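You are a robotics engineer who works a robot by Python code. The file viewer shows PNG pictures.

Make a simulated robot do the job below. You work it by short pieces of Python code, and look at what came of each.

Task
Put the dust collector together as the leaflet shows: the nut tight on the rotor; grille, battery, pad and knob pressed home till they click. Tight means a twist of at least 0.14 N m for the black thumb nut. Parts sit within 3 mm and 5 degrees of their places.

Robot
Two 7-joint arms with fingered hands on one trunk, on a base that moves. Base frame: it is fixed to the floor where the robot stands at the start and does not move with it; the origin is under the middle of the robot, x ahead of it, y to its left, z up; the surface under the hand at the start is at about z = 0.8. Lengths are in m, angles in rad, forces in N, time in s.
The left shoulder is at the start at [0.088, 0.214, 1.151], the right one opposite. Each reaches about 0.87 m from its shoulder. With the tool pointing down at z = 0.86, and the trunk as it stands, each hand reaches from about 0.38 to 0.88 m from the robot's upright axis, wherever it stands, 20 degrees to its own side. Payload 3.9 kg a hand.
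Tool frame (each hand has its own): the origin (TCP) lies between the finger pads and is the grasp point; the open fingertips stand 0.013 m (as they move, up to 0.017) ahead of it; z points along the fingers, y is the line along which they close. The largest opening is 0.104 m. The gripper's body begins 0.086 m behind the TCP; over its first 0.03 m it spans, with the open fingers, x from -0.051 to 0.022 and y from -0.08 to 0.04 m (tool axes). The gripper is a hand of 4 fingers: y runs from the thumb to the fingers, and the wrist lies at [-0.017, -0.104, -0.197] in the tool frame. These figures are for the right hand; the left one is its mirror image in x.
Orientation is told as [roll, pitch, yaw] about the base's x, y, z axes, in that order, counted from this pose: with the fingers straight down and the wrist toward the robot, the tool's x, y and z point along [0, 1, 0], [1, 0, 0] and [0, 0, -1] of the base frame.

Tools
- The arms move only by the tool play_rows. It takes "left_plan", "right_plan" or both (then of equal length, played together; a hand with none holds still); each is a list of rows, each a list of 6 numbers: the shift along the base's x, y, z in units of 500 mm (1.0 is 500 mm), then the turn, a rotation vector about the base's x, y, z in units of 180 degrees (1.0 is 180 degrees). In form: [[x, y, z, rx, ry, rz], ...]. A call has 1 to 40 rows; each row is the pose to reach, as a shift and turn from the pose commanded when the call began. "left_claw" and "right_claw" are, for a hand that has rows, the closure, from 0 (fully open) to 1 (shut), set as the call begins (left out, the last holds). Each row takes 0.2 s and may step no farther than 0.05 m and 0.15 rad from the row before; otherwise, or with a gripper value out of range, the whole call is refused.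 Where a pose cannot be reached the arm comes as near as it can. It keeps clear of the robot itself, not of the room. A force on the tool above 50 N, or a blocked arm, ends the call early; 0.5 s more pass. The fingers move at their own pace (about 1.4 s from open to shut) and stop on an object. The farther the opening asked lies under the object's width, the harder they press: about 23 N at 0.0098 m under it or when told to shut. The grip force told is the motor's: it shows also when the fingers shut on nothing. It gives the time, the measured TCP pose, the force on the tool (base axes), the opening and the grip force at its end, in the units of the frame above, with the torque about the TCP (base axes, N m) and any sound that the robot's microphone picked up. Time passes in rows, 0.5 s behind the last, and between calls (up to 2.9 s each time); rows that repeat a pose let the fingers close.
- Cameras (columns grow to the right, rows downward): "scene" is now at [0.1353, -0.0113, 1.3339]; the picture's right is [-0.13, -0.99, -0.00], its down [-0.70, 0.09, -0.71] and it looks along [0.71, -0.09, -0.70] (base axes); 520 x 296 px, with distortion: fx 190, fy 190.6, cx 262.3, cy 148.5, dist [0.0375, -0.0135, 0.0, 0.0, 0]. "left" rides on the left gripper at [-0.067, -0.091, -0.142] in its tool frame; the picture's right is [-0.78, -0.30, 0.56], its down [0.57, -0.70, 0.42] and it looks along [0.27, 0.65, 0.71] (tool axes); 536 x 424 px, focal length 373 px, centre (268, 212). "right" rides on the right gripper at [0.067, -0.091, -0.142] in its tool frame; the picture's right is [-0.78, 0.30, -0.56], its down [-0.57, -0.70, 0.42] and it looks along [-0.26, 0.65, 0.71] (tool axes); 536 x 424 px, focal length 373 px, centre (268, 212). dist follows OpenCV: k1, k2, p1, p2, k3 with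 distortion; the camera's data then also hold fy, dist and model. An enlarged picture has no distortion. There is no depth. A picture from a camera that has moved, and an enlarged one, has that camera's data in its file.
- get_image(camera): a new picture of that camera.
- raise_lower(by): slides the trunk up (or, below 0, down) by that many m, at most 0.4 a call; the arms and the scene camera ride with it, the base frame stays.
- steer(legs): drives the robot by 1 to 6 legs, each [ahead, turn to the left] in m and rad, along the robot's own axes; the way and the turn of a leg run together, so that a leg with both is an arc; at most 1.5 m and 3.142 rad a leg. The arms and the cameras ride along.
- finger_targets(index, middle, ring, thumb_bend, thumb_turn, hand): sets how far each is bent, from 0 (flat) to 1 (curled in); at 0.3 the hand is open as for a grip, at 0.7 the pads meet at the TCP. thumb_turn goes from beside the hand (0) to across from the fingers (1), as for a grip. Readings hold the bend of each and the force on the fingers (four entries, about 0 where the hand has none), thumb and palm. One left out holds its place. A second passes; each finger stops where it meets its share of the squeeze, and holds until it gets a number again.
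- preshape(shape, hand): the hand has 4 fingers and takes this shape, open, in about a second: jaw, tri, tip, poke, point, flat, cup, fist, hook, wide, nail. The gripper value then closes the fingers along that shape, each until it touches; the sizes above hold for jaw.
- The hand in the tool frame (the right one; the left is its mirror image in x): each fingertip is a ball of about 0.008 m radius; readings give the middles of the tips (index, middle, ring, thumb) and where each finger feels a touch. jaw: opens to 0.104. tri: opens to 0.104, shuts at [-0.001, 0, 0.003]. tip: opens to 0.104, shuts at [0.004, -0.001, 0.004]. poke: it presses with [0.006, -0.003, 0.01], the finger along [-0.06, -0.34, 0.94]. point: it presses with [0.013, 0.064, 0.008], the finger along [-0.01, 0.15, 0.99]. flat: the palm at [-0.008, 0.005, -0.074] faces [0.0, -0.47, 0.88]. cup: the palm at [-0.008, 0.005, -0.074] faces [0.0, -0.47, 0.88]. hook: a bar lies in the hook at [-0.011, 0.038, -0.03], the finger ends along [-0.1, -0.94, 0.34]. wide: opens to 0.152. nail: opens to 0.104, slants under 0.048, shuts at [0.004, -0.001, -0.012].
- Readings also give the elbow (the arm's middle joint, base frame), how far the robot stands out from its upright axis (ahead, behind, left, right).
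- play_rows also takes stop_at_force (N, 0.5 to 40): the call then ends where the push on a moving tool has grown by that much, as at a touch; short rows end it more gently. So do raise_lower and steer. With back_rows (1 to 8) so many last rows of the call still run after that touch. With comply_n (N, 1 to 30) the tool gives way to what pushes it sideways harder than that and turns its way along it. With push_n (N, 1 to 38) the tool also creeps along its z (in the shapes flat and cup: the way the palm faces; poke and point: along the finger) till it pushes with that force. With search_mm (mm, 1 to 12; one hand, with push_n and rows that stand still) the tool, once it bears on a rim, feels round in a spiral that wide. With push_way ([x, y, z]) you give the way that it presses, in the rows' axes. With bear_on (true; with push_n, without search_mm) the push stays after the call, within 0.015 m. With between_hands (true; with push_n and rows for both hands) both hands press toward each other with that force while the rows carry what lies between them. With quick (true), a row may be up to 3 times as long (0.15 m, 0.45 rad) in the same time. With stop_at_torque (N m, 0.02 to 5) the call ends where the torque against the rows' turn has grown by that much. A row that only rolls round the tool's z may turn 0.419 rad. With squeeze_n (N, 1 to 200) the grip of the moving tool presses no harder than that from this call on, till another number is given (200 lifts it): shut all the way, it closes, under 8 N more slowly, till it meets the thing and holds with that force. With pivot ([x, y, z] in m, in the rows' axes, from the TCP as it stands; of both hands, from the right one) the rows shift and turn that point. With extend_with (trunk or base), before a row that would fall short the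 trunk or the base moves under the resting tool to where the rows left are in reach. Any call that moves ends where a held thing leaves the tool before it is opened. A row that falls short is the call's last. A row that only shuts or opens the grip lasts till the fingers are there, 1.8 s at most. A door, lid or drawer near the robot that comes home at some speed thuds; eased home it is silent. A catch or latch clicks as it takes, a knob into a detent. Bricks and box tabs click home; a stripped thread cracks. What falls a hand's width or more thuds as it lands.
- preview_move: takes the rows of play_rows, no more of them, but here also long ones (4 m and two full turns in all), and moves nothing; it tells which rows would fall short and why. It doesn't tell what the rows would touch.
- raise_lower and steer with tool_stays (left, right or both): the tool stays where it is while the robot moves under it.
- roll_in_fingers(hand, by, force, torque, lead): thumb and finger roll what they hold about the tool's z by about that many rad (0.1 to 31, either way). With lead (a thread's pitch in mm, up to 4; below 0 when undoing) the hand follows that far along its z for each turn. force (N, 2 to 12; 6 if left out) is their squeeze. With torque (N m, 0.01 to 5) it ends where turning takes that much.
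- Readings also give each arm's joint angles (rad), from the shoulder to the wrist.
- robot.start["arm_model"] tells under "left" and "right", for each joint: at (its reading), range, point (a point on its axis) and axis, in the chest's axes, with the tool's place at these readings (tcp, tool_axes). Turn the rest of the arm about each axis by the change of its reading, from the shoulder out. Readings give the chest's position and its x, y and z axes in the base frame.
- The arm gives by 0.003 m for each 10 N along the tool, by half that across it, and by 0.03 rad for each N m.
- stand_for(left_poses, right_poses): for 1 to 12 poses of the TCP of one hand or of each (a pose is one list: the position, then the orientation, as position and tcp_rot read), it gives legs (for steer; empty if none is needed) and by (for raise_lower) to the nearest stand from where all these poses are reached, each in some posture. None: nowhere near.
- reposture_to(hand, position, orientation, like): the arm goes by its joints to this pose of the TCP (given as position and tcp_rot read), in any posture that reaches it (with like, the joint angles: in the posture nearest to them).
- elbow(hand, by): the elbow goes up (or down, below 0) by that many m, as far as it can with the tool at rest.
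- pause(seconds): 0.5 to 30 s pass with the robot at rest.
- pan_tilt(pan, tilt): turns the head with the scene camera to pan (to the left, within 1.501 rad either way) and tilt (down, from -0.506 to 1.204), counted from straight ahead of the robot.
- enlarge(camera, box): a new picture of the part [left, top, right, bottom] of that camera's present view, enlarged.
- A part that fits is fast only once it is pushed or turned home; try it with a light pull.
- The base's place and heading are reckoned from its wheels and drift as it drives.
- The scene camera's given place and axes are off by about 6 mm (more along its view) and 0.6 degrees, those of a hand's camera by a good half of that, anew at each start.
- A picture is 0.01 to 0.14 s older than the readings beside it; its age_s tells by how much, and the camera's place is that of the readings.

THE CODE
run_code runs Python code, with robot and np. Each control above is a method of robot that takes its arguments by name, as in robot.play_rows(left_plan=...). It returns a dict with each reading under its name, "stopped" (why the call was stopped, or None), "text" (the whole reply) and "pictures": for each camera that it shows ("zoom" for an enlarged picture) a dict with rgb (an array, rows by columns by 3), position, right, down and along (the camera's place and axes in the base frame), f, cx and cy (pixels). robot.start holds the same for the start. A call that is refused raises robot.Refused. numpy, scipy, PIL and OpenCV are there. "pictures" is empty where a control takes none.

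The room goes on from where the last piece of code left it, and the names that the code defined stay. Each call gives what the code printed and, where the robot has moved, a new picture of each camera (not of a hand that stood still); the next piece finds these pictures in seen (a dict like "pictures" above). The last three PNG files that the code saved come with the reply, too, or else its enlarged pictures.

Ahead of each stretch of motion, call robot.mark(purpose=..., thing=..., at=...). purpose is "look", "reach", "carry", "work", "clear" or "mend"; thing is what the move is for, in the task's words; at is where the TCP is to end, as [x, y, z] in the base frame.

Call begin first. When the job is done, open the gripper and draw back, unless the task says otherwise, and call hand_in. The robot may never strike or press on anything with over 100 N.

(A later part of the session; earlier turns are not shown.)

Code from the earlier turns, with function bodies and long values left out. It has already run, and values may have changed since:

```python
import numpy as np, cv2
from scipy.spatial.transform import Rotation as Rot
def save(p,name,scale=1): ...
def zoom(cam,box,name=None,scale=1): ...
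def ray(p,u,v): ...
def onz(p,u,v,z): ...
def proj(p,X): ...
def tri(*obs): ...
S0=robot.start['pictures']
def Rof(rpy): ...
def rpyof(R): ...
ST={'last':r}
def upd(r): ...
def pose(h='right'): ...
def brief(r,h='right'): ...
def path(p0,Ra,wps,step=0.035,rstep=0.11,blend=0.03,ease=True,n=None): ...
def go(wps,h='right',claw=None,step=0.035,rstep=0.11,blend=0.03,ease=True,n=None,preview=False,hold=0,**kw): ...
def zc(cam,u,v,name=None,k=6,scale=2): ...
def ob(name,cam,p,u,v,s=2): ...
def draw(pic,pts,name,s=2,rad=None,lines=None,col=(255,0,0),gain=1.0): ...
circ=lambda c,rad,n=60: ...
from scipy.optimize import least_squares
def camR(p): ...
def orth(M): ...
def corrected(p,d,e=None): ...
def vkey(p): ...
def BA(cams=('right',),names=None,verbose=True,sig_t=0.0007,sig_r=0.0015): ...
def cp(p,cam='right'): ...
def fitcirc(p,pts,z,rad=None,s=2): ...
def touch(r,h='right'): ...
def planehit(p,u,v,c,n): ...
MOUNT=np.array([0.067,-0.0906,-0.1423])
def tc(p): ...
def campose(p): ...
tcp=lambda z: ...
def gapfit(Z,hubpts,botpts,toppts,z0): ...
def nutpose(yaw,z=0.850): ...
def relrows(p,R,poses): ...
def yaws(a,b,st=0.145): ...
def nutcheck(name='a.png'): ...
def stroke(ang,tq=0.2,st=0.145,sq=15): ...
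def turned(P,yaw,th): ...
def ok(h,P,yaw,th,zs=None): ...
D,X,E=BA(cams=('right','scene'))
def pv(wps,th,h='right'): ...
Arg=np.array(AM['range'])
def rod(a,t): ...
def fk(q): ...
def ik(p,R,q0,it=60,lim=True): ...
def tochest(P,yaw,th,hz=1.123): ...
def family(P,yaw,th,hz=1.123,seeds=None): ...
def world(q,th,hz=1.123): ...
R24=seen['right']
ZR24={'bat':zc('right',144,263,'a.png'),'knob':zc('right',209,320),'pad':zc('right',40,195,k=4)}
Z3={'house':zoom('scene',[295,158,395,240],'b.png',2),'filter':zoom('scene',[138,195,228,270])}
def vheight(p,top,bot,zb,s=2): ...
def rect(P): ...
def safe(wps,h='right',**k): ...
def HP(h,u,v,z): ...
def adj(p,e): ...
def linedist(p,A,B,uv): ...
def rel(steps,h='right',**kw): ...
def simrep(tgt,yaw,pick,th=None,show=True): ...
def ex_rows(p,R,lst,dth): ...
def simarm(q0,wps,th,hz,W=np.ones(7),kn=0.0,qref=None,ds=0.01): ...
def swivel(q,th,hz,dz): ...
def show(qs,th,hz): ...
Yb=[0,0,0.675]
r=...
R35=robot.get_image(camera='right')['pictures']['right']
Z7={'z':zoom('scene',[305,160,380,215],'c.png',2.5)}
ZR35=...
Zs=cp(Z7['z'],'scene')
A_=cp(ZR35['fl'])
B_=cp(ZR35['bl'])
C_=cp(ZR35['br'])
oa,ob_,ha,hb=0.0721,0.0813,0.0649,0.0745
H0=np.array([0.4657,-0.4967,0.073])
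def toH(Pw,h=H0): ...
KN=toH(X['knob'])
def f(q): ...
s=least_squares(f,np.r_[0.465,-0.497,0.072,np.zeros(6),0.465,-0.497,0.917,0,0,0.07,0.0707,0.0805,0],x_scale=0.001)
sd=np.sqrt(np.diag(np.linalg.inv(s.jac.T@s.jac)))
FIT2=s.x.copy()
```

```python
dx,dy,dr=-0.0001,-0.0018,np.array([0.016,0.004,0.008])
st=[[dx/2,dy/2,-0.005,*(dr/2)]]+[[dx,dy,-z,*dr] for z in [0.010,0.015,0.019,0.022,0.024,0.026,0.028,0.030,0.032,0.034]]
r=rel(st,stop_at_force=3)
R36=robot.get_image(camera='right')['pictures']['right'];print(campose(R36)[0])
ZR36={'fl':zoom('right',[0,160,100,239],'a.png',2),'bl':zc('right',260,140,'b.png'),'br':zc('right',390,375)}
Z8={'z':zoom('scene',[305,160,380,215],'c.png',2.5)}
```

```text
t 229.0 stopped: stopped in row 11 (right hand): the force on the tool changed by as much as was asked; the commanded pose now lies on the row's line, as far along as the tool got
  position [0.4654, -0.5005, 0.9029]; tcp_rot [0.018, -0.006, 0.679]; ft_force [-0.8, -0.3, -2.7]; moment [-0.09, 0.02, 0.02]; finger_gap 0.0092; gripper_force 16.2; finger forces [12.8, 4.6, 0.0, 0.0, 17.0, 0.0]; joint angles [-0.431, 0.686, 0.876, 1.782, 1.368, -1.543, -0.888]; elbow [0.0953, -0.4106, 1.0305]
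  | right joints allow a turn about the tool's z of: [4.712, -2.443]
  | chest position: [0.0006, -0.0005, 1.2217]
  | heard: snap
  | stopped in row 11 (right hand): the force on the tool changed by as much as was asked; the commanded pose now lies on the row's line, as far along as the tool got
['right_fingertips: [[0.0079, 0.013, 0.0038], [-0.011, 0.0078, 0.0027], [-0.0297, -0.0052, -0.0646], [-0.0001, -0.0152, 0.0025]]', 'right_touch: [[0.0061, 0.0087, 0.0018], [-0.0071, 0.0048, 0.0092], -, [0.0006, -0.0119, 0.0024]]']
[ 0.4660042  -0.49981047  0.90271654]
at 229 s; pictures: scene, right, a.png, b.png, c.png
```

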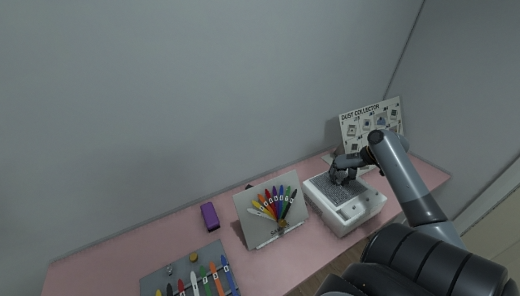

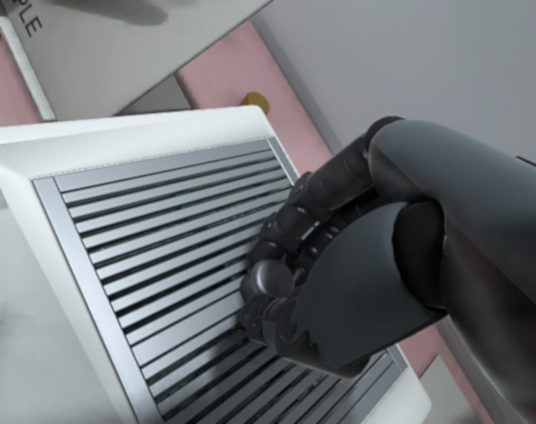

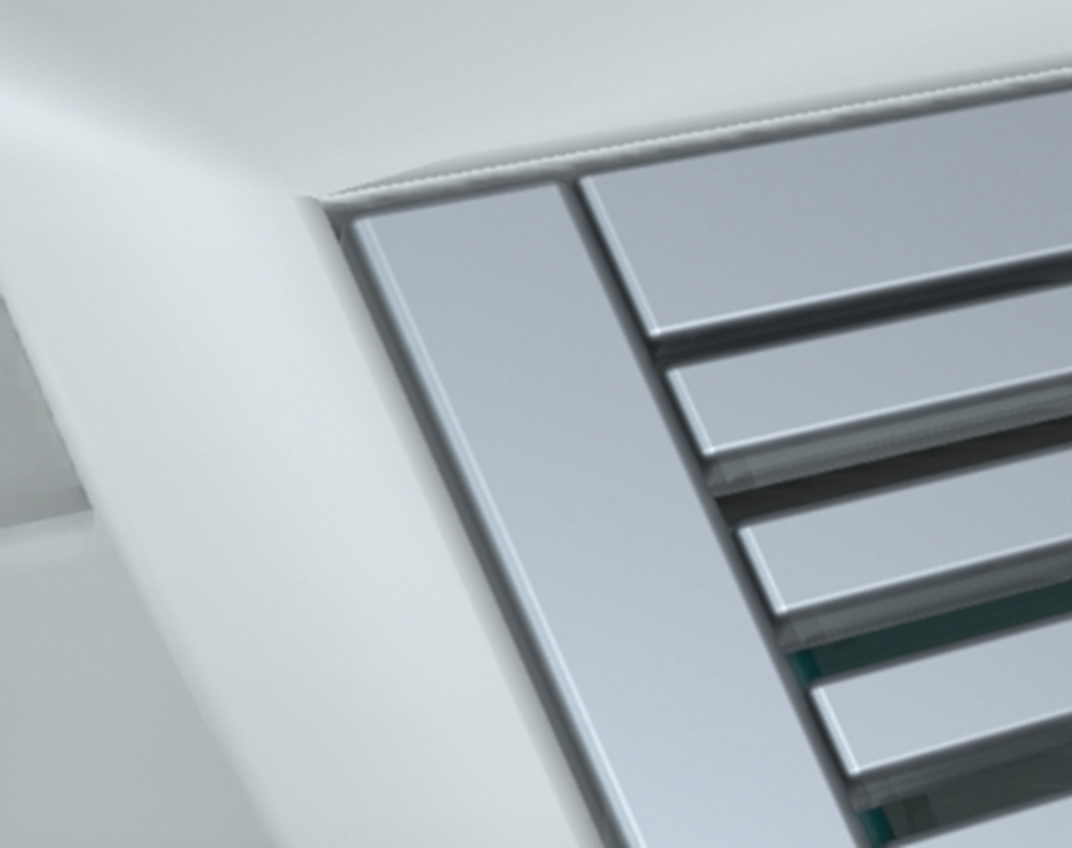

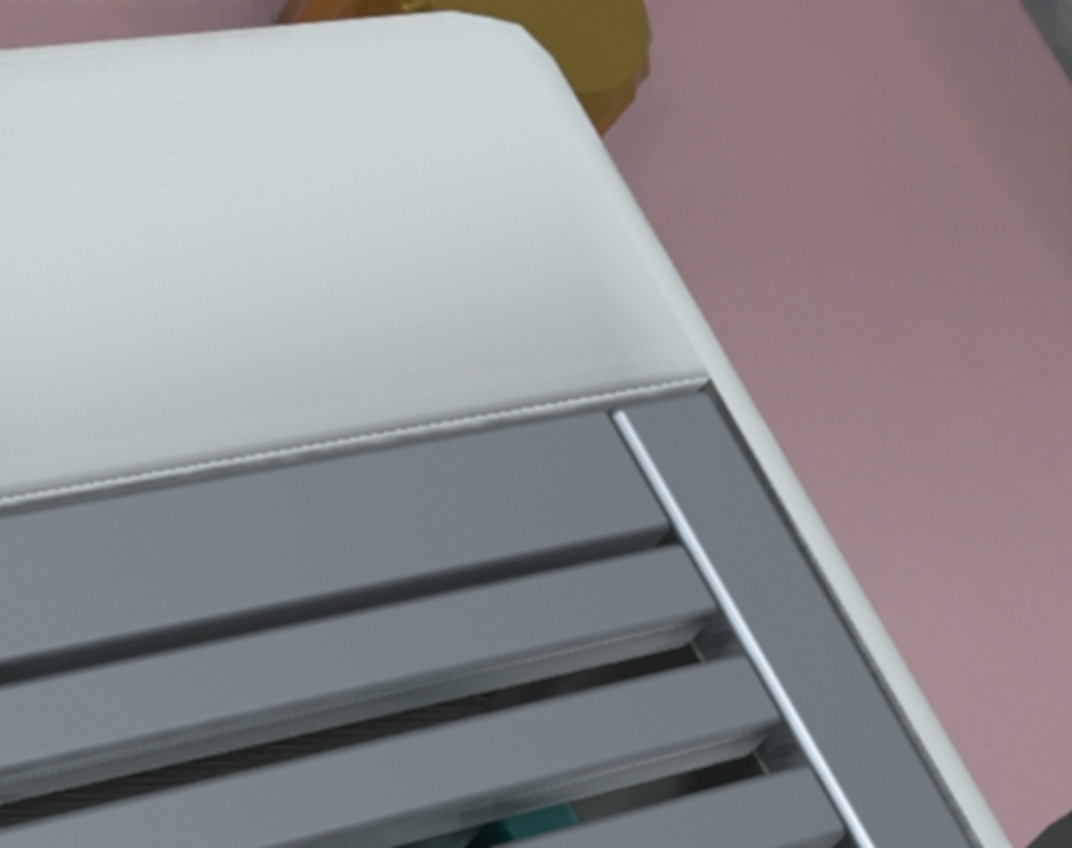

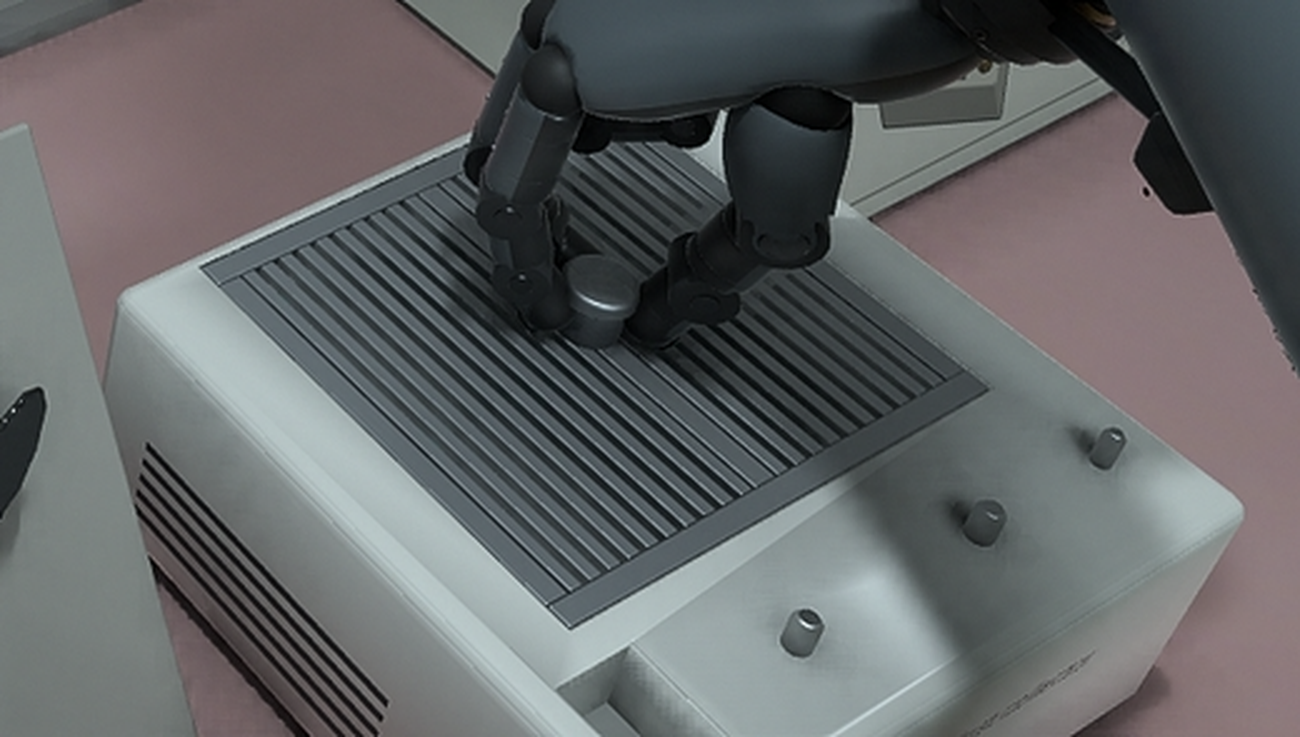

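```python
robot.mark(purpose="work",thing="grille",at=[0.4654,-0.5,0.90])
r=upd(robot.play_rows(right_plan=[[0]*6]*5,push_n=12));brief(r);touch(r)
```

```text
t 230.1 stopped: None
  position [0.4656, -0.5004, 0.9026]; tcp_rot [0.013, -0.006, 0.678]; ft_force [-1.1, -1.1, 10.4]; moment [-0.09, 0.1, 0.07]; finger_gap 0.0096; gripper_force 15.8; finger forces [12.9, 4.8, 0.0, 0.0, 25.7, 0.1]; joint angles [-0.429, 0.686, 0.871, 1.778, 1.363, -1.538, -0.894]; elbow [0.0953, -0.4106, 1.0305]
  | right joints allow a turn about the tool's z of: [4.712, -2.443]
  | chest position: [-0.0017, 0.0011, 1.2223]
['right_mean force: [-0.79, -0.9, 8.79]', 'right_fingertips: [[0.0079, 0.013, 0.0038], [-0.0111, 0.0067, 0.0037], [-0.0297, -0.0052, -0.0646], [-0.0001, -0.0152, 0.0025]]', 'right_touch: [[0.0055, 0.009, 0.003], [-0.0075, 0.003, 0.0096], -, [0.0015, -0.014, 0.0049]]']
at 230 s; pictures: scene
```

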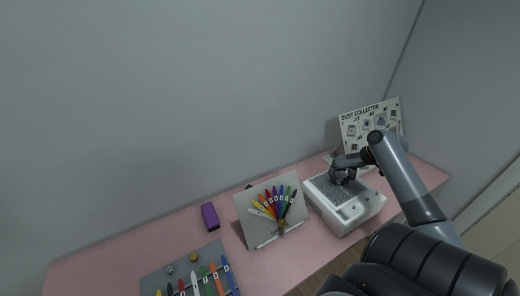

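```python
r=upd(robot.play_rows(right_plan=[[0]*6]*5,push_n=5,push_way=[0,0,1]));brief(r);touch(r)
ZR37={'fl':zoom('right',[0,160,100,239],'a.png',1.5)}
```

```text
t 231.6 stopped: None
  position [0.4651, -0.4983, 0.9112]; tcp_rot [0.019, -0.008, 0.679]; ft_force [0.1, 0.0, -0.2]; moment [-0.01, 0.03, 0.03]; finger_gap 0.0095; gripper_force 15.9; finger forces [12.9, 4.1, 0.0, 0.0, 18.5, 0.0]; joint angles [-0.435, 0.691, 0.888, 1.794, 1.377, -1.555, -0.876]; elbow [0.0973, -0.4101, 1.0319]
  | right joints allow a turn about the tool's z of: [4.712, -2.443]
  | chest position: [-0.0004, -0.0004, 1.2219]
  | heard: pop
['right_mean force: [-0.15, -0.24, -0.59]', 'right_fingertips: [[0.0079, 0.013, 0.0038], [-0.0111, 0.0067, 0.0037], [-0.0297, -0.0052, -0.0646], [-0.0001, -0.0152, 0.0025]]', 'right_touch: [[0.0056, 0.0092, 0.0022], [-0.0069, 0.0032, 0.008], -, [0.002, -0.0119, 0.0022]]']
at 232 s; pictures: scene, right, a.png
```

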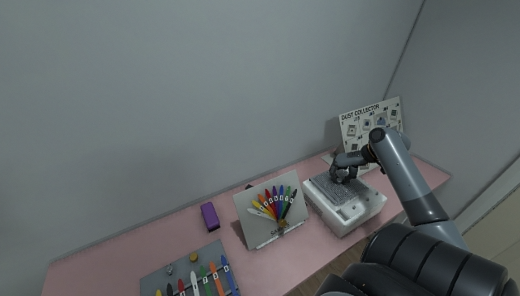

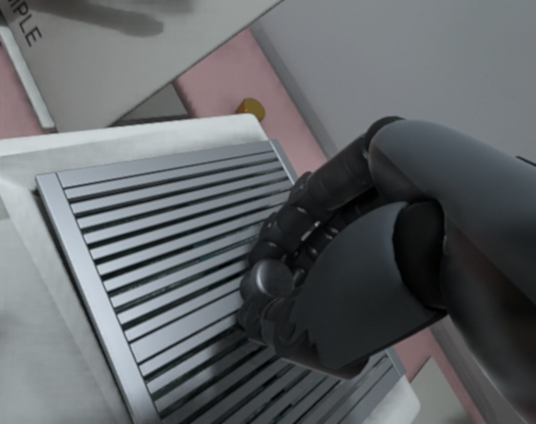

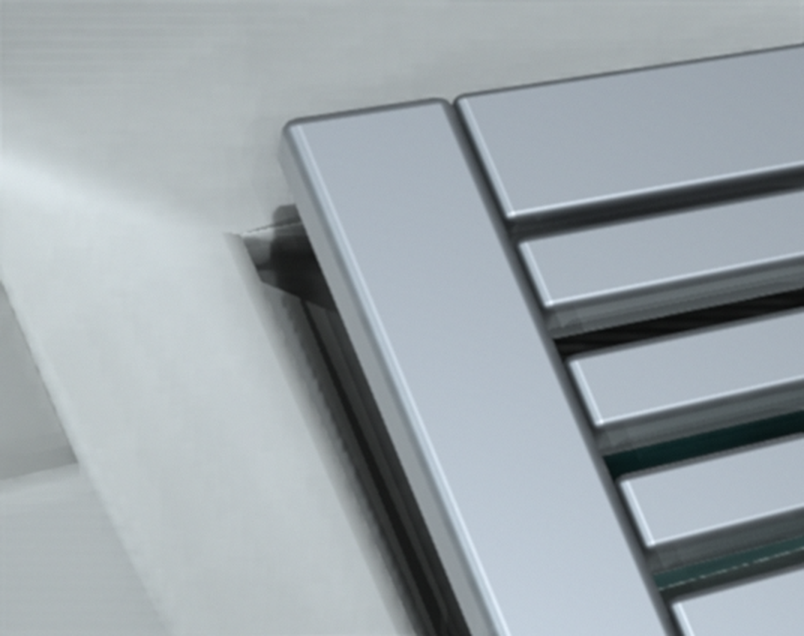

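```python
ZR37.update(bl=zc('right',260,140,'b.png'),br=zc('right',390,375,'a.png'));Z9={'z':zoom('scene',[305,160,380,215],'c.png',2.5)}
print(campose(ZR37['bl'])[0],rpyof(campose(ZR37['bl'])[1]),campose(R36)[0],rpyof(campose(R36)[1]))
```

```text
[ 0.46585574 -0.49928202  0.91072648] [ 0.01667453 -0.00684859  0.67801835] [ 0.4660042  -0.49981047  0.90271654] [ 0.01801822 -0.00659466  0.67841068]
at 232 s; pictures: b.png, a.png, c.png
```

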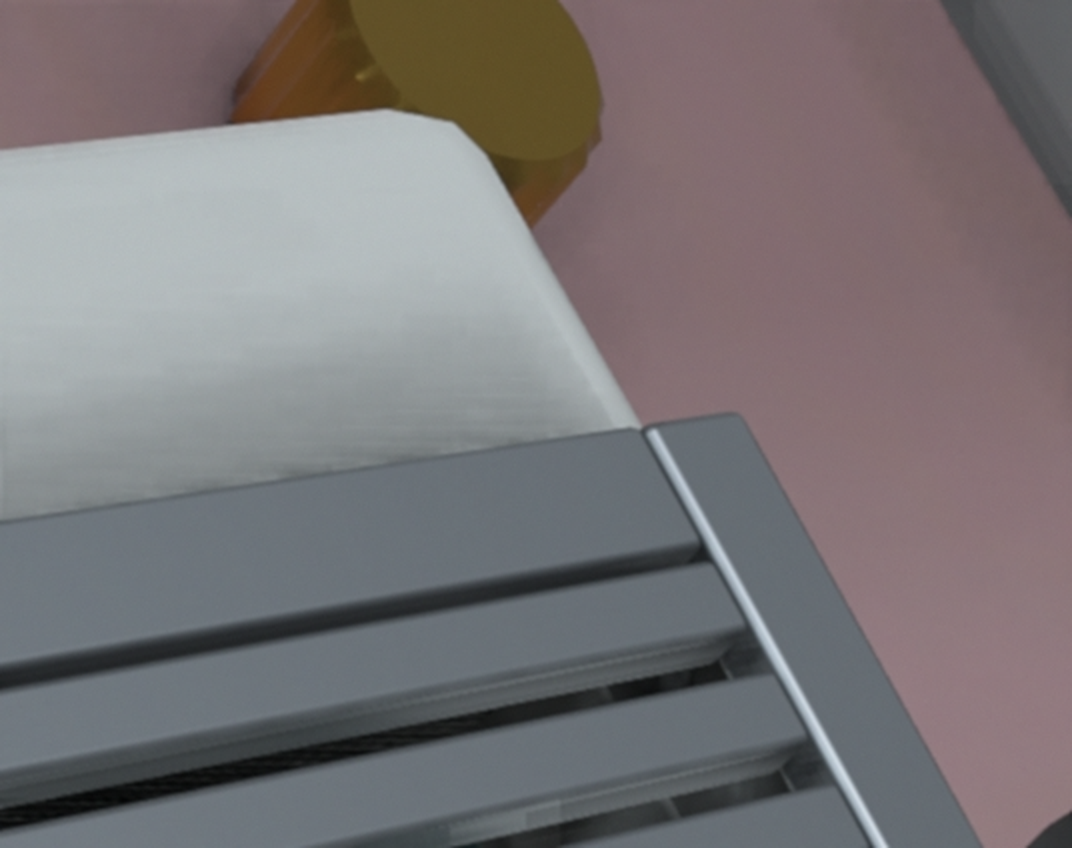

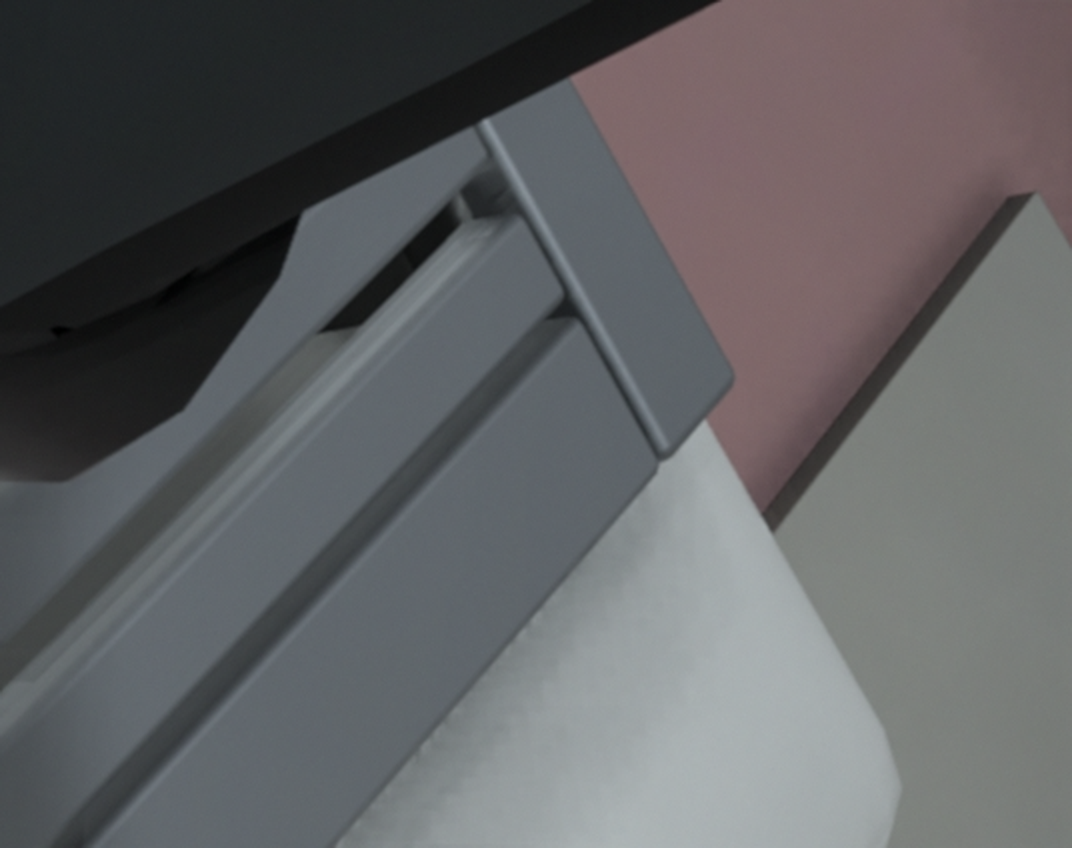

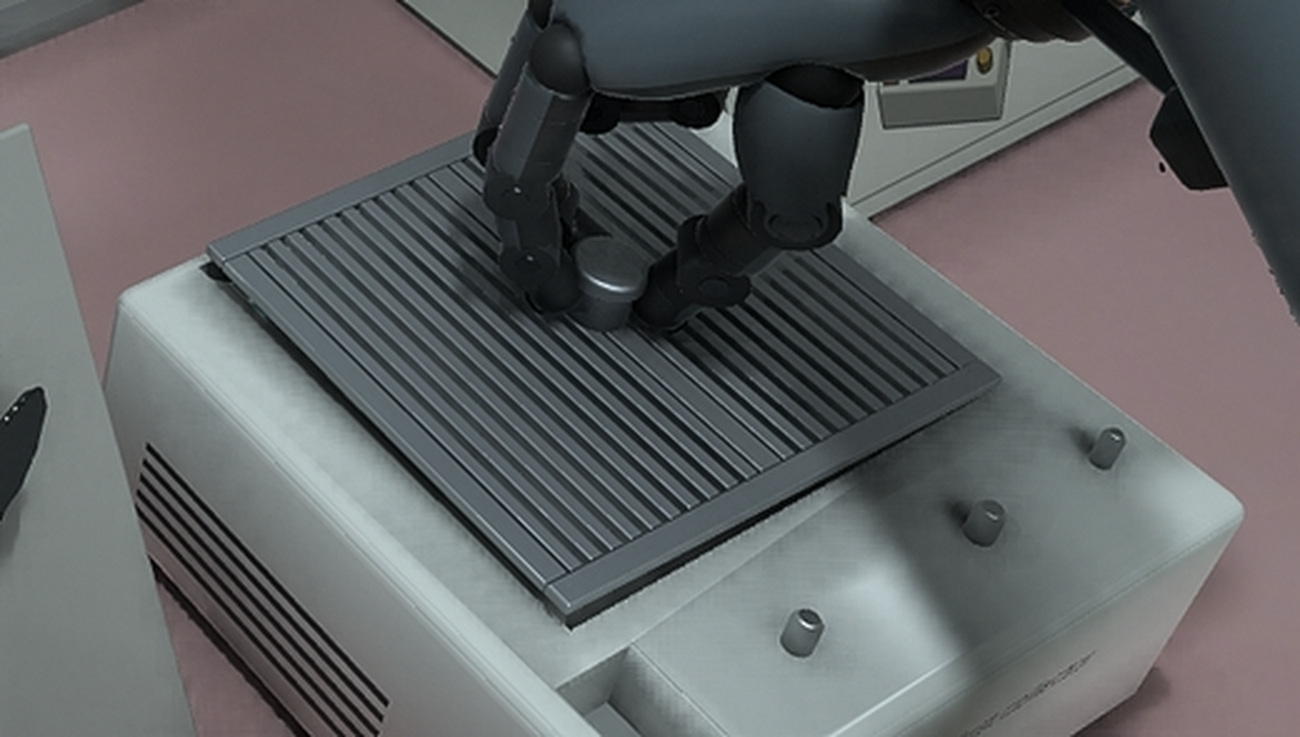

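```python
Zs=cp(Z9['z'],'scene');A_=cp(ZR37['fl']);B_=cp(ZR37['bl']);C_=cp(ZR37['br'])
def f(q):
    h=q[:3];e=q[3:9];c=q[9:12];Rf=Rot.from_euler('xyz',q[12:15]).as_matrix();ga,gb,dz=q[15:18]
    S=adj(Zs,e);o=[]
    for P_,uv in [((oa,ob_,.888+dz),(198,267)),((-oa,ob_,.888+dz),(569,631)),((-ha,hb,.884+dz),(566,608)),((-oa,-ob_,.888+dz),(991,389)),((-ha,-hb,.884+dz),(950,390))]: o+=list((proj(S,HP(h,*P_))*2.5-uv)/2.5)
    o+=list((proj(A_,HP(h,-oa,ob_,.888+dz))*2-(305,312))/5)
    o+=list((proj(B_,HP(h,*KN)+[0,0,dz])*2-(476,42))/15)
    F=lambda a,b,z=0:c+Rf@[a,b,z]
    for P_,uv in [((ga,gb),(205,249)),((-ga,gb),(568,611)),((-ga,-gb),(1001,378))]: o+=list((proj(S,F(*P_))*2.5-uv)/2.5)
    o+=list((proj(A_,F(-ga,gb))*2-(375,161))/5)+list((proj(B_,F(ga,gb))*2-(741,412))/5)+list((proj(C_,F(ga,-gb))*2-(737,378))/5)
    o+=[linedist(C_,F(ga,-gb),F(0,-gb),np.array([337,846])/2)/2.5]
    o+=list(e/np.array([.003]*3+[.004]*3))+list((q[15:18]-[0.0711,0.081,0.001])/[.0003,.0003,.001])+list((h-FIT2[:3])/[.0015,.0015,.003])
    return np.array(o)
s=least_squares(f,FIT2,x_scale=0.001)
print('house',s.x[:3]);print('grille',s.x[9:15]);print(s.x[15:]);print(np.round(s.fun,1))
dr=np.array([-s.x[12],-s.x[13],s.x[2]-s.x[14]]);d=s.x[:2]-s.x[9:11]-np.cross(dr,[0,0,-0.013])[:2];print(dr,d)
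```

```text
house [ 0.4652068  -0.49824918  0.07277256]
grille [ 0.46468001 -0.49790633  0.89713031  0.00071618  0.00219134  0.05067237]
[0.07118127 0.08102999 0.00161352]
[ 0.1  0.5  0.8 -0.  -0.3  0.4  0.5  0.3 -0.3  0.5  0.4 -0.2 -0.3 -0.2  0.1 -0.4 -0.5 -1.1 -0.3 -0.2 -0.3  0.2 -0.3  0.1  0.4  0.4 -0.5  0.5 -0.5  0.1  0.  -0.2 -0.2  0.3  0.1  0.6 -0.1 -0.4  0.2]
[-0.00071618 -0.00219134  0.02210019] [ 0.0004983  -0.00033354]
at 232 s; pictures: none, as the robot has not moved
```

```python
robot.mark(purpose="mend",thing="grille",at=[0.4656,-0.4995,0.9025])
st=[[d[0],d[1],0,*dr]]+[[d[0],d[1],-z,*dr] for z in [0.002,0.004,0.006,0.008,0.0095,0.011,0.0125,0.014]]
r=rel(st,stop_at_force=10)
ZR38={'fl':zoom('right',[0,160,100,239],'a.png',1.5)};print(campose(ZR38['fl'])[0]);Z10={'z':zoom('scene',[305,160,380,215],'c.png',2.5)}
```

```text
t 234.2 stopped: stopped in row 9 (right hand): the force on the tool changed by as much as was asked; the commanded pose now lies on the row's line, as far along as the tool got
  position [0.4662, -0.4994, 0.9023]; tcp_rot [0.01, -0.008, 0.702]; ft_force [-0.1, -0.4, 1.4]; moment [-0.07, 0.11, -0.02]; finger_gap 0.0085; gripper_force 16.1; finger forces [13.7, 5.6, 0.1, 0.0, 22.8, 0.0]; joint angles [-0.429, 0.689, 0.874, 1.775, 1.375, -1.546, -0.913]; elbow [0.1006, -0.4107, 1.0282]
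  | right joints allow a turn about the tool's z of: [4.712, -2.443]
  | chest position: [-0.0006, -0.0004, 1.2218]
  | heard: snap
  | stopped in row 9 (right hand): the force on the tool changed by as much as was asked; the commanded pose now lies on the row's line, as far along as the tool got
['right_fingertips: [[0.0079, 0.013, 0.0038], [-0.0119, 0.0056, 0.0041], [-0.0297, -0.0052, -0.0646], [-0.0001, -0.0152, 0.0025]]', 'right_touch: [[0.0066, 0.0104, 0.0026], [-0.0072, 0.0029, 0.0089], -, [0.0023, -0.0131, 0.004]]']
[ 0.46505214 -0.49970439  0.90300845]
at 234 s; pictures: scene, right, a.png, c.png
```

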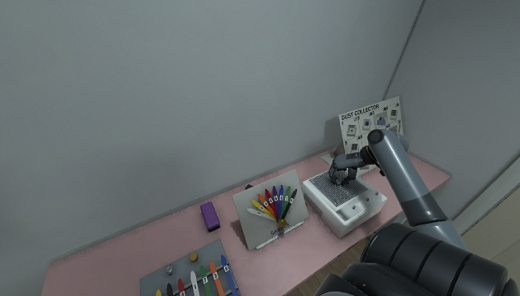

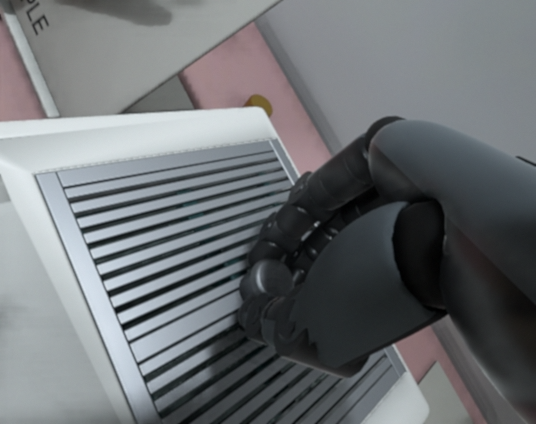

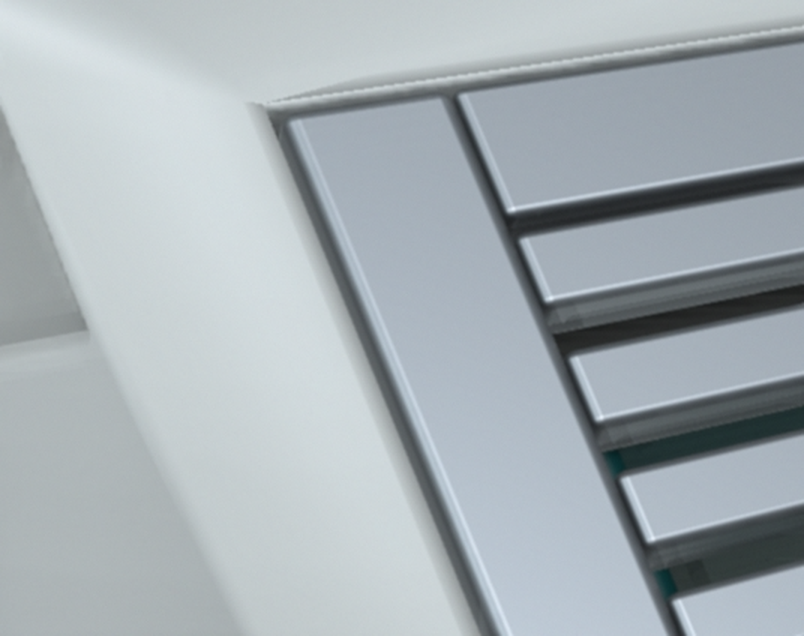

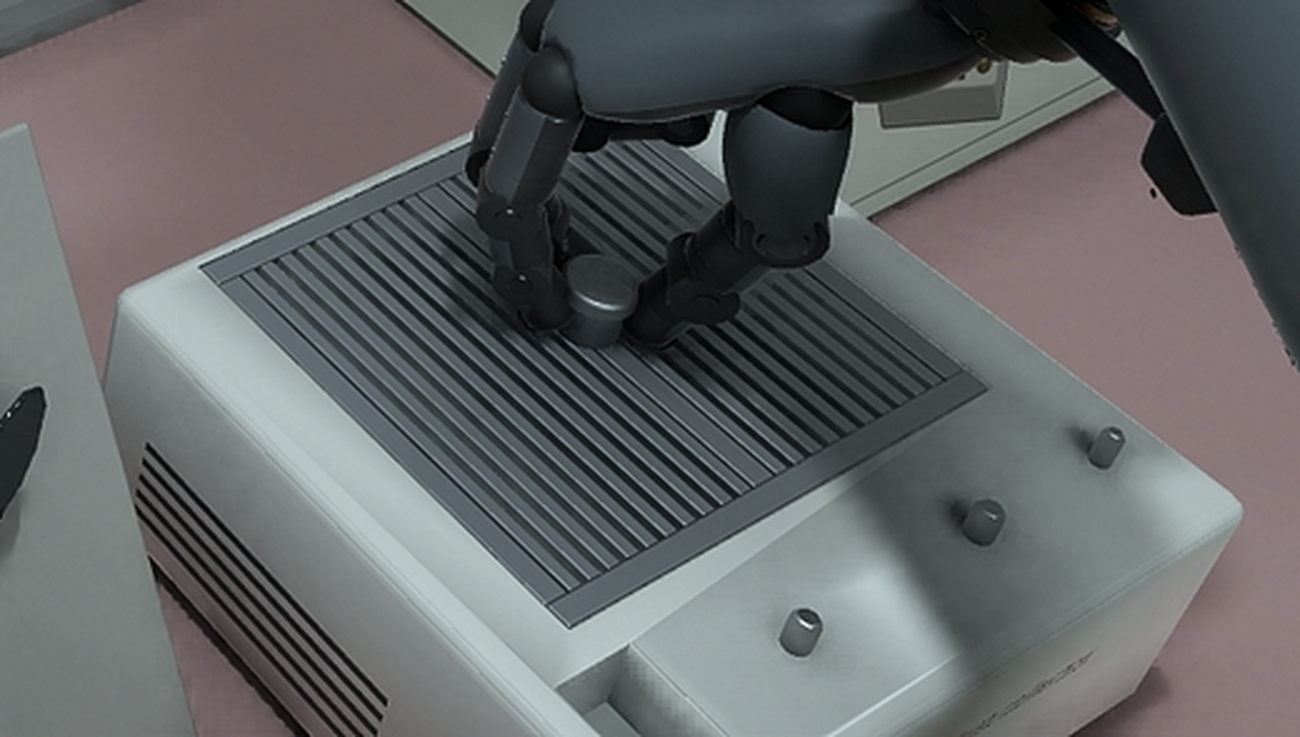

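```python
robot.mark(purpose="work",thing="grille",at=[0.4656,-0.4995,0.903])
r=rel([[0,0,0.0008],[0,0,0.0015],[0,0,0.0015],[0,0,0.0015],[0,0,0.0015]],check=False)
ZR39={'fl':zoom('right',[0,160,100,239],'a.png',1.5)}
```

```text
t 235.3 stopped: None
  position [0.4662, -0.4995, 0.9024]; tcp_rot [0.01, -0.008, 0.702]; ft_force [-0.7, 0.3, -2.0]; moment [-0.07, 0.05, -0.04]; finger_gap 0.0084; gripper_force 15.8; finger forces [13.9, 5.0, 0.0, 0.0, 20.3, 0.0]; joint angles [-0.431, 0.689, 0.876, 1.777, 1.377, -1.546, -0.913]; elbow [0.0969, -0.4089, 1.0321]
  | right joints allow a turn about the tool's z of: [4.712, -2.443]
  | chest position: [-0.0002, -0.0007, 1.2219]
['right_mean force: [-0.88, 0.31, -2.26]', 'right_fingertips: [[0.0079, 0.013, 0.0038], [-0.0119, 0.0056, 0.0041], [-0.0297, -0.0052, -0.0646], [-0.0001, -0.0152, 0.0025]]', 'right_touch: [[0.0059, 0.0099, 0.0021], [-0.0078, 0.0027, 0.0087], -, [0.0023, -0.0125, 0.0033]]']
at 235 s; pictures: scene, a.png
```

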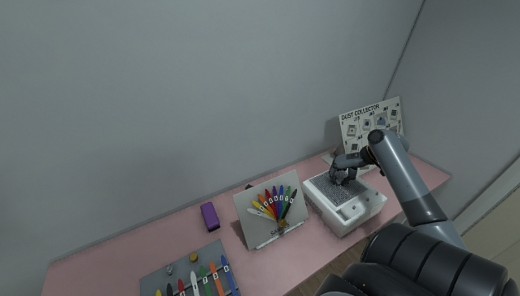

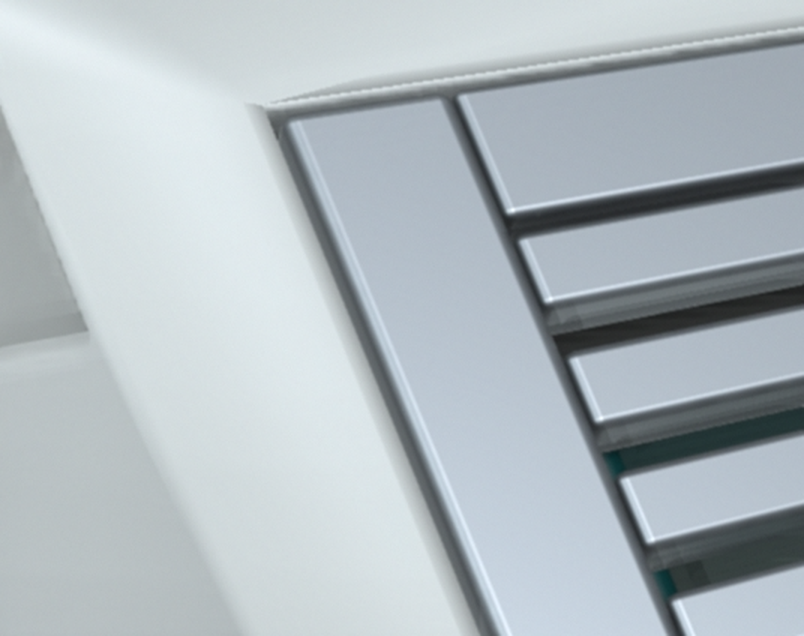

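```python
r=rel([[0,0,0.0008]]*4,check=False)
ZR39={'fl':zoom('right',[0,160,100,239],'a.png',1.5)}
```

```text
t 236.2 stopped: None
  position [0.4661, -0.4995, 0.9024]; tcp_rot [0.01, -0.009, 0.702]; ft_force [-1.6, 0.9, -4.8]; moment [-0.05, 0.02, -0.01]; finger_gap 0.0083; gripper_force 15.8; finger forces [14.0, 4.2, 0.0, 0.0, 18.0, 0.1]; joint angles [-0.431, 0.689, 0.876, 1.778, 1.377, -1.548, -0.913]; elbow [0.0969, -0.4089, 1.0321]
  | right joints allow a turn about the tool's z of: [4.712, -2.443]
  | chest position: [0.0, -0.0008, 1.2219]
['right_mean force: [-0.86, 1.25, -4.81]', 'right_fingertips: [[0.0085, 0.0131, 0.0035], [-0.0119, 0.0056, 0.0041], [-0.0297, -0.0052, -0.0646], [-0.0001, -0.0152, 0.0025]]', 'right_touch: [[0.0062, 0.0099, 0.0022], [-0.0071, 0.004, 0.0092], -, [0.0018, -0.012, 0.0022]]']
at 236 s; pictures: scene, a.png
```

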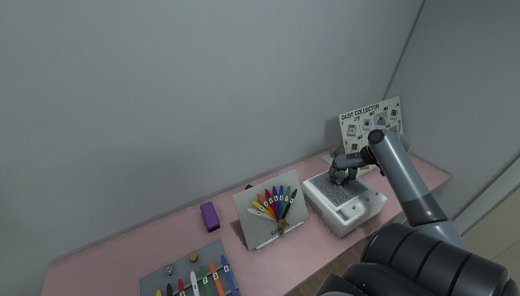

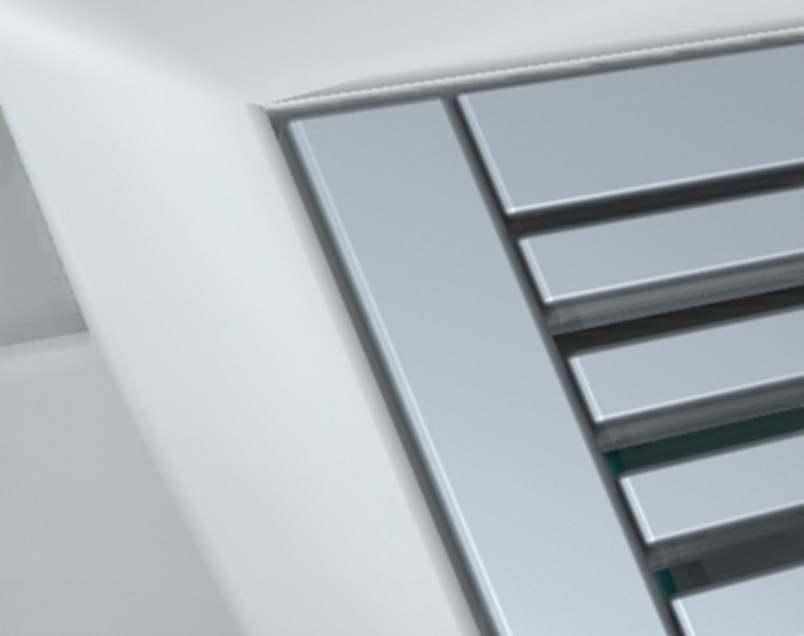

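```python
Z=cp(ZR24['bat'])
zb=vheight(Z,(455,560),(362,655),0.8);print('cap bottom',zb,'top',vheight(Z,(474,543),(362,655),0.8))
for z in [0.855,0.86]: print(rect([onz(Z,u/2,v/2,z) for u,v in [(460,194),(690,202),(708,541),(472,543)]]))
print([np.round(onz(Z,u/2,v/2,0.8),4) for u,v in [(349,328),(360,657),(578,653)]])
print('board TL',tri((cp(R24),24,239),(cp(S0['scene'],'scene'),278.5,143)),X['boardTR'])
Zs=adj(cp(Z10['z'],'scene'),FIT2[3:9]);h=FIT2[:3]
Zh=cp(Z3['house'],'scene')
h3=least_squares(lambda h:np.ravel([proj(Zh,HP(h,*P_))*2-uv for P_,uv in [((oa,ob_,.888),(254,157)),((ha,hb,.884),(272,166)),((ha,-hb,.884),(467,75)),((-ha,-hb,.884),(657,224)),((-ha,hb,.884),(452,339)),((-oa,-ob_,.888),(682,222))]]),H0,x_scale=0.001);print(h3.x,np.round(h3.fun,1))
for n,(u,v,z) in dict(pkBL=(445,383,.888),pkBR=(488,359,.888),pkFR=(555,427,.888),pkFL=(516,453,.888),peg1=(580,346,.8975),peg2=(678,287,.8975),peg3=(745,245,.8975),peg1b=(576,357,.888),peg2b=(674,297,.888),peg3b=(740,258,.888)).items(): print(n,np.round(toH(onz(Zh,u/2,v/2,z),h3.x),4))
print('pocket depth',vheight(Zh,(476,389),(488,359),0.888))
zoom('scene',[325,198,385,232],'a.png',2.5);
```

```text
cap bottom 0.8361054327684059 top 0.8425751423381385
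(array([ 0.6197, -0.2022,  0.855 ]), 0.0385, 0.0248, 0.6, 0.61)
(array([ 0.6173, -0.2018,  0.86  ]), 0.0381, 0.0246, 0.6, 0.61)
[array([ 0.6339, -0.1815,  0.8   ]), array([ 0.6018, -0.204 ,  0.8   ]), array([ 0.6158, -0.2243,  0.8   ])]
board TL (array([ 0.5222842 , -0.10238733,  0.96307506]), [0.0003, 0.0003]) [ 0.5426181  -0.34795852  0.96145599]
[ 0.46373923 -0.49864947  0.06867844] [ 1.   0.3  0.3  0.4  1.2 -0.1  0.2 -1.1 -0.7  0.7 -1.7  0.1]
pkBL [-0.0825  0.0982  0.888 ]
pkBR [-0.0829  0.0706  0.888 ]
pkFR [-0.1235  0.0722  0.888 ]
pkFL [-0.124   0.0977  0.888 ]
peg1 [-0.1027  0.0349  0.8975]
peg2 [-0.1026 -0.0347  0.8975]
peg3 [-0.1018 -0.0867  0.8975]
peg1b [-0.1025  0.0335  0.888 ]
peg2b [-0.1022 -0.037   0.888 ]
peg3b [-0.1025 -0.0871  0.888 ]
pocket depth 0.8643644549790664
at 236 s; pictures: a.png
```

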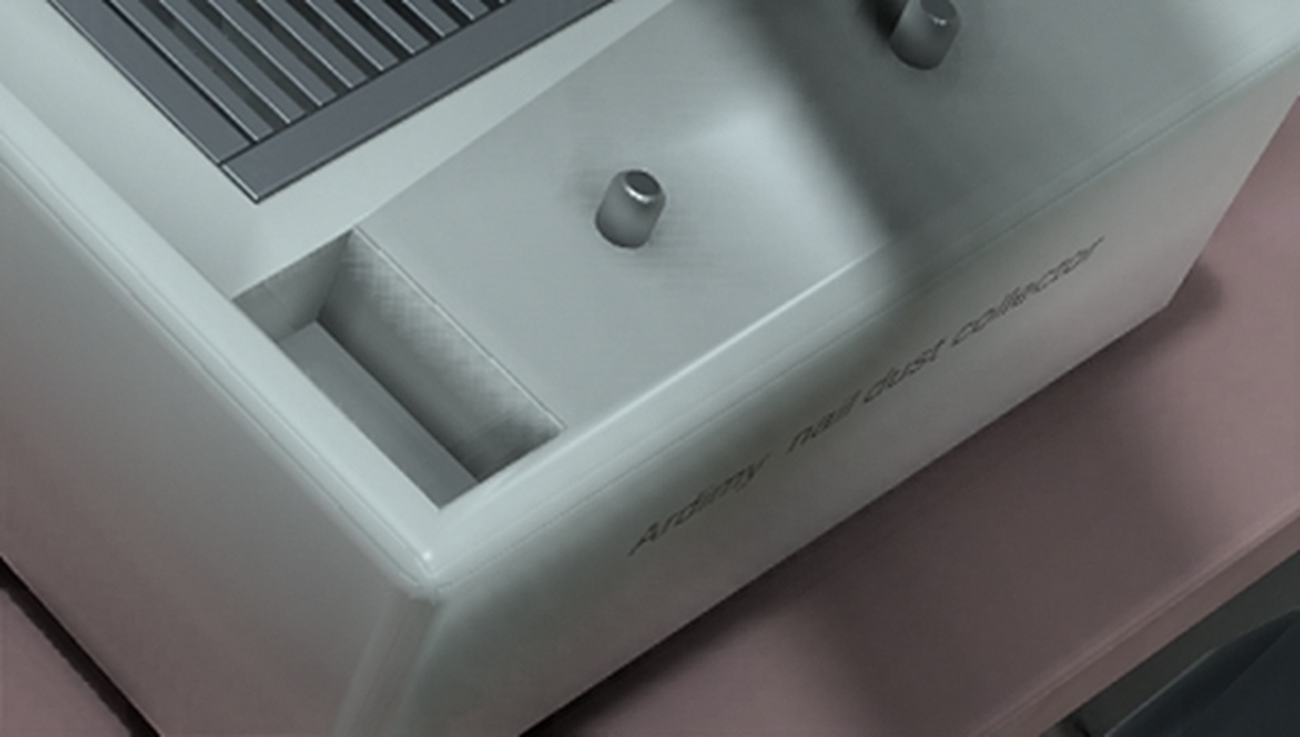

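```python
BT=[X['boardTR'],np.array([0.5223,-0.1024,0.963])]
def segd(a,b,c,d):
    A=a+(b-a)*np.linspace(0,1,30)[:,None];B=c+(d-c)*np.linspace(0,1,30)[:,None]
    return np.linalg.norm(A[:,None]-B[None],axis=2).min()
def show(qs,th,hz):
    for q in qs:
        x,Q,P=world(q,th,hz);m=np.minimum(q-Arg[:,0],Arg[:,1]-q);cam=x+Q@MOUNT
        print('    ',np.round(x,2),np.round(q,2),'elb',np.round(P[3],2),'margin',round(m.min(),2),'j',m.argmin()+1,'board: fore',round(min(segd(P[3],P[4],*BT),segd(P[4],P[5],*BT)),3),'handaxis',round(segd(P[6],x+Q@[-0.017,-0.03,-0.1],*BT),3),'cam',round(segd(cam,cam,*BT),3))
r=ST['last'];q0=np.array(r['right_joint angles']);th=r['robot x, y, heading'][2];hz=r['chest position'][2]
w=[([0.47,-0.49,1.0],[0,0,0.6]),([0.58,-0.33,1.03],[0,0,-0.2]),([0.625,-0.21,1.01],[0,0,-0.966]),([0.625,-0.203,0.92],[0,0,-0.966]),([0.625,-0.203,0.838],[0,0,-0.966]),([0.625,-0.21,1.04],[0,0,-0.966]),([0.56,-0.38,1.05],[0,0,0.2]),([0.38,-0.44,1.02],[0,0,1.643]),([0.356,-0.42,0.905],[0,0,1.643])]
show(simarm(q0,w,th,hz),th,hz)
```

```text
[ 0.47 -0.49  1.  ] [-0.44  0.77  1.    1.93  1.41 -1.64 -0.64] elb [ 0.1  -0.43  1.05] margin 0.36 j 6 board: fore 0.346 handaxis 0.238 cam 0.293
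     [ 0.58 -0.33  1.03] [-0.16  0.86  0.4   2.23  0.63 -1.61  0.64] elb [ 0.19 -0.41  1.04] margin 0.29 j 4 board: fore 0.252 handaxis 0.169 cam 0.212
     [ 0.62 -0.21  1.01] [ 0.39  0.75 -0.24  1.96  0.19 -2.11  1.52] elb [ 0.32 -0.33  1.04] margin -0.11 j 6 board: fore 0.168 handaxis 0.161 cam 0.217
     [ 0.62 -0.2   0.92] [ 0.27  0.7  -0.33  1.88  0.11 -1.93  1.61] elb [ 0.29 -0.33  1.01] margin 0.08 j 6 board: fore 0.124 handaxis 0.086 cam 0.146
     [ 0.62 -0.2   0.84] [ 0.21  0.66 -0.42  1.74  0.05 -1.74  1.69] elb [ 0.27 -0.32  1.  ] margin 0.27 j 6 board: fore 0.063 handaxis 0.051 cam 0.108
     [ 0.62 -0.21  1.04] [ 0.44  0.76 -0.21  1.97  0.21 -2.17  1.49] elb [ 0.33 -0.32  1.05] margin -0.17 j 6 board: fore 0.175 handaxis 0.189 cam 0.244
     [ 0.56 -0.38  1.05] [-0.2   0.84  0.69  2.14  1.   -1.6   0.09] elb [ 0.17 -0.42  1.04] margin 0.37 j 4 board: fore 0.283 handaxis 0.196 cam 0.245
     [ 0.38 -0.44  1.02] [-0.41  0.8   1.06  1.97  1.83 -2.21 -1.28] elb [ 0.11 -0.43  1.05] margin -0.21 j 6 board: fore 0.345 handaxis 0.246 cam 0.354
     [ 0.36 -0.42  0.91] [-0.51  0.57  0.87  2.03  1.56 -2.06 -1.51] elb [ 0.06 -0.39  1.02] margin -0.05 j 6 board: fore 0.277 handaxis 0.2 cam 0.31
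at 236 s; pictures: none, as the robot has not moved
```

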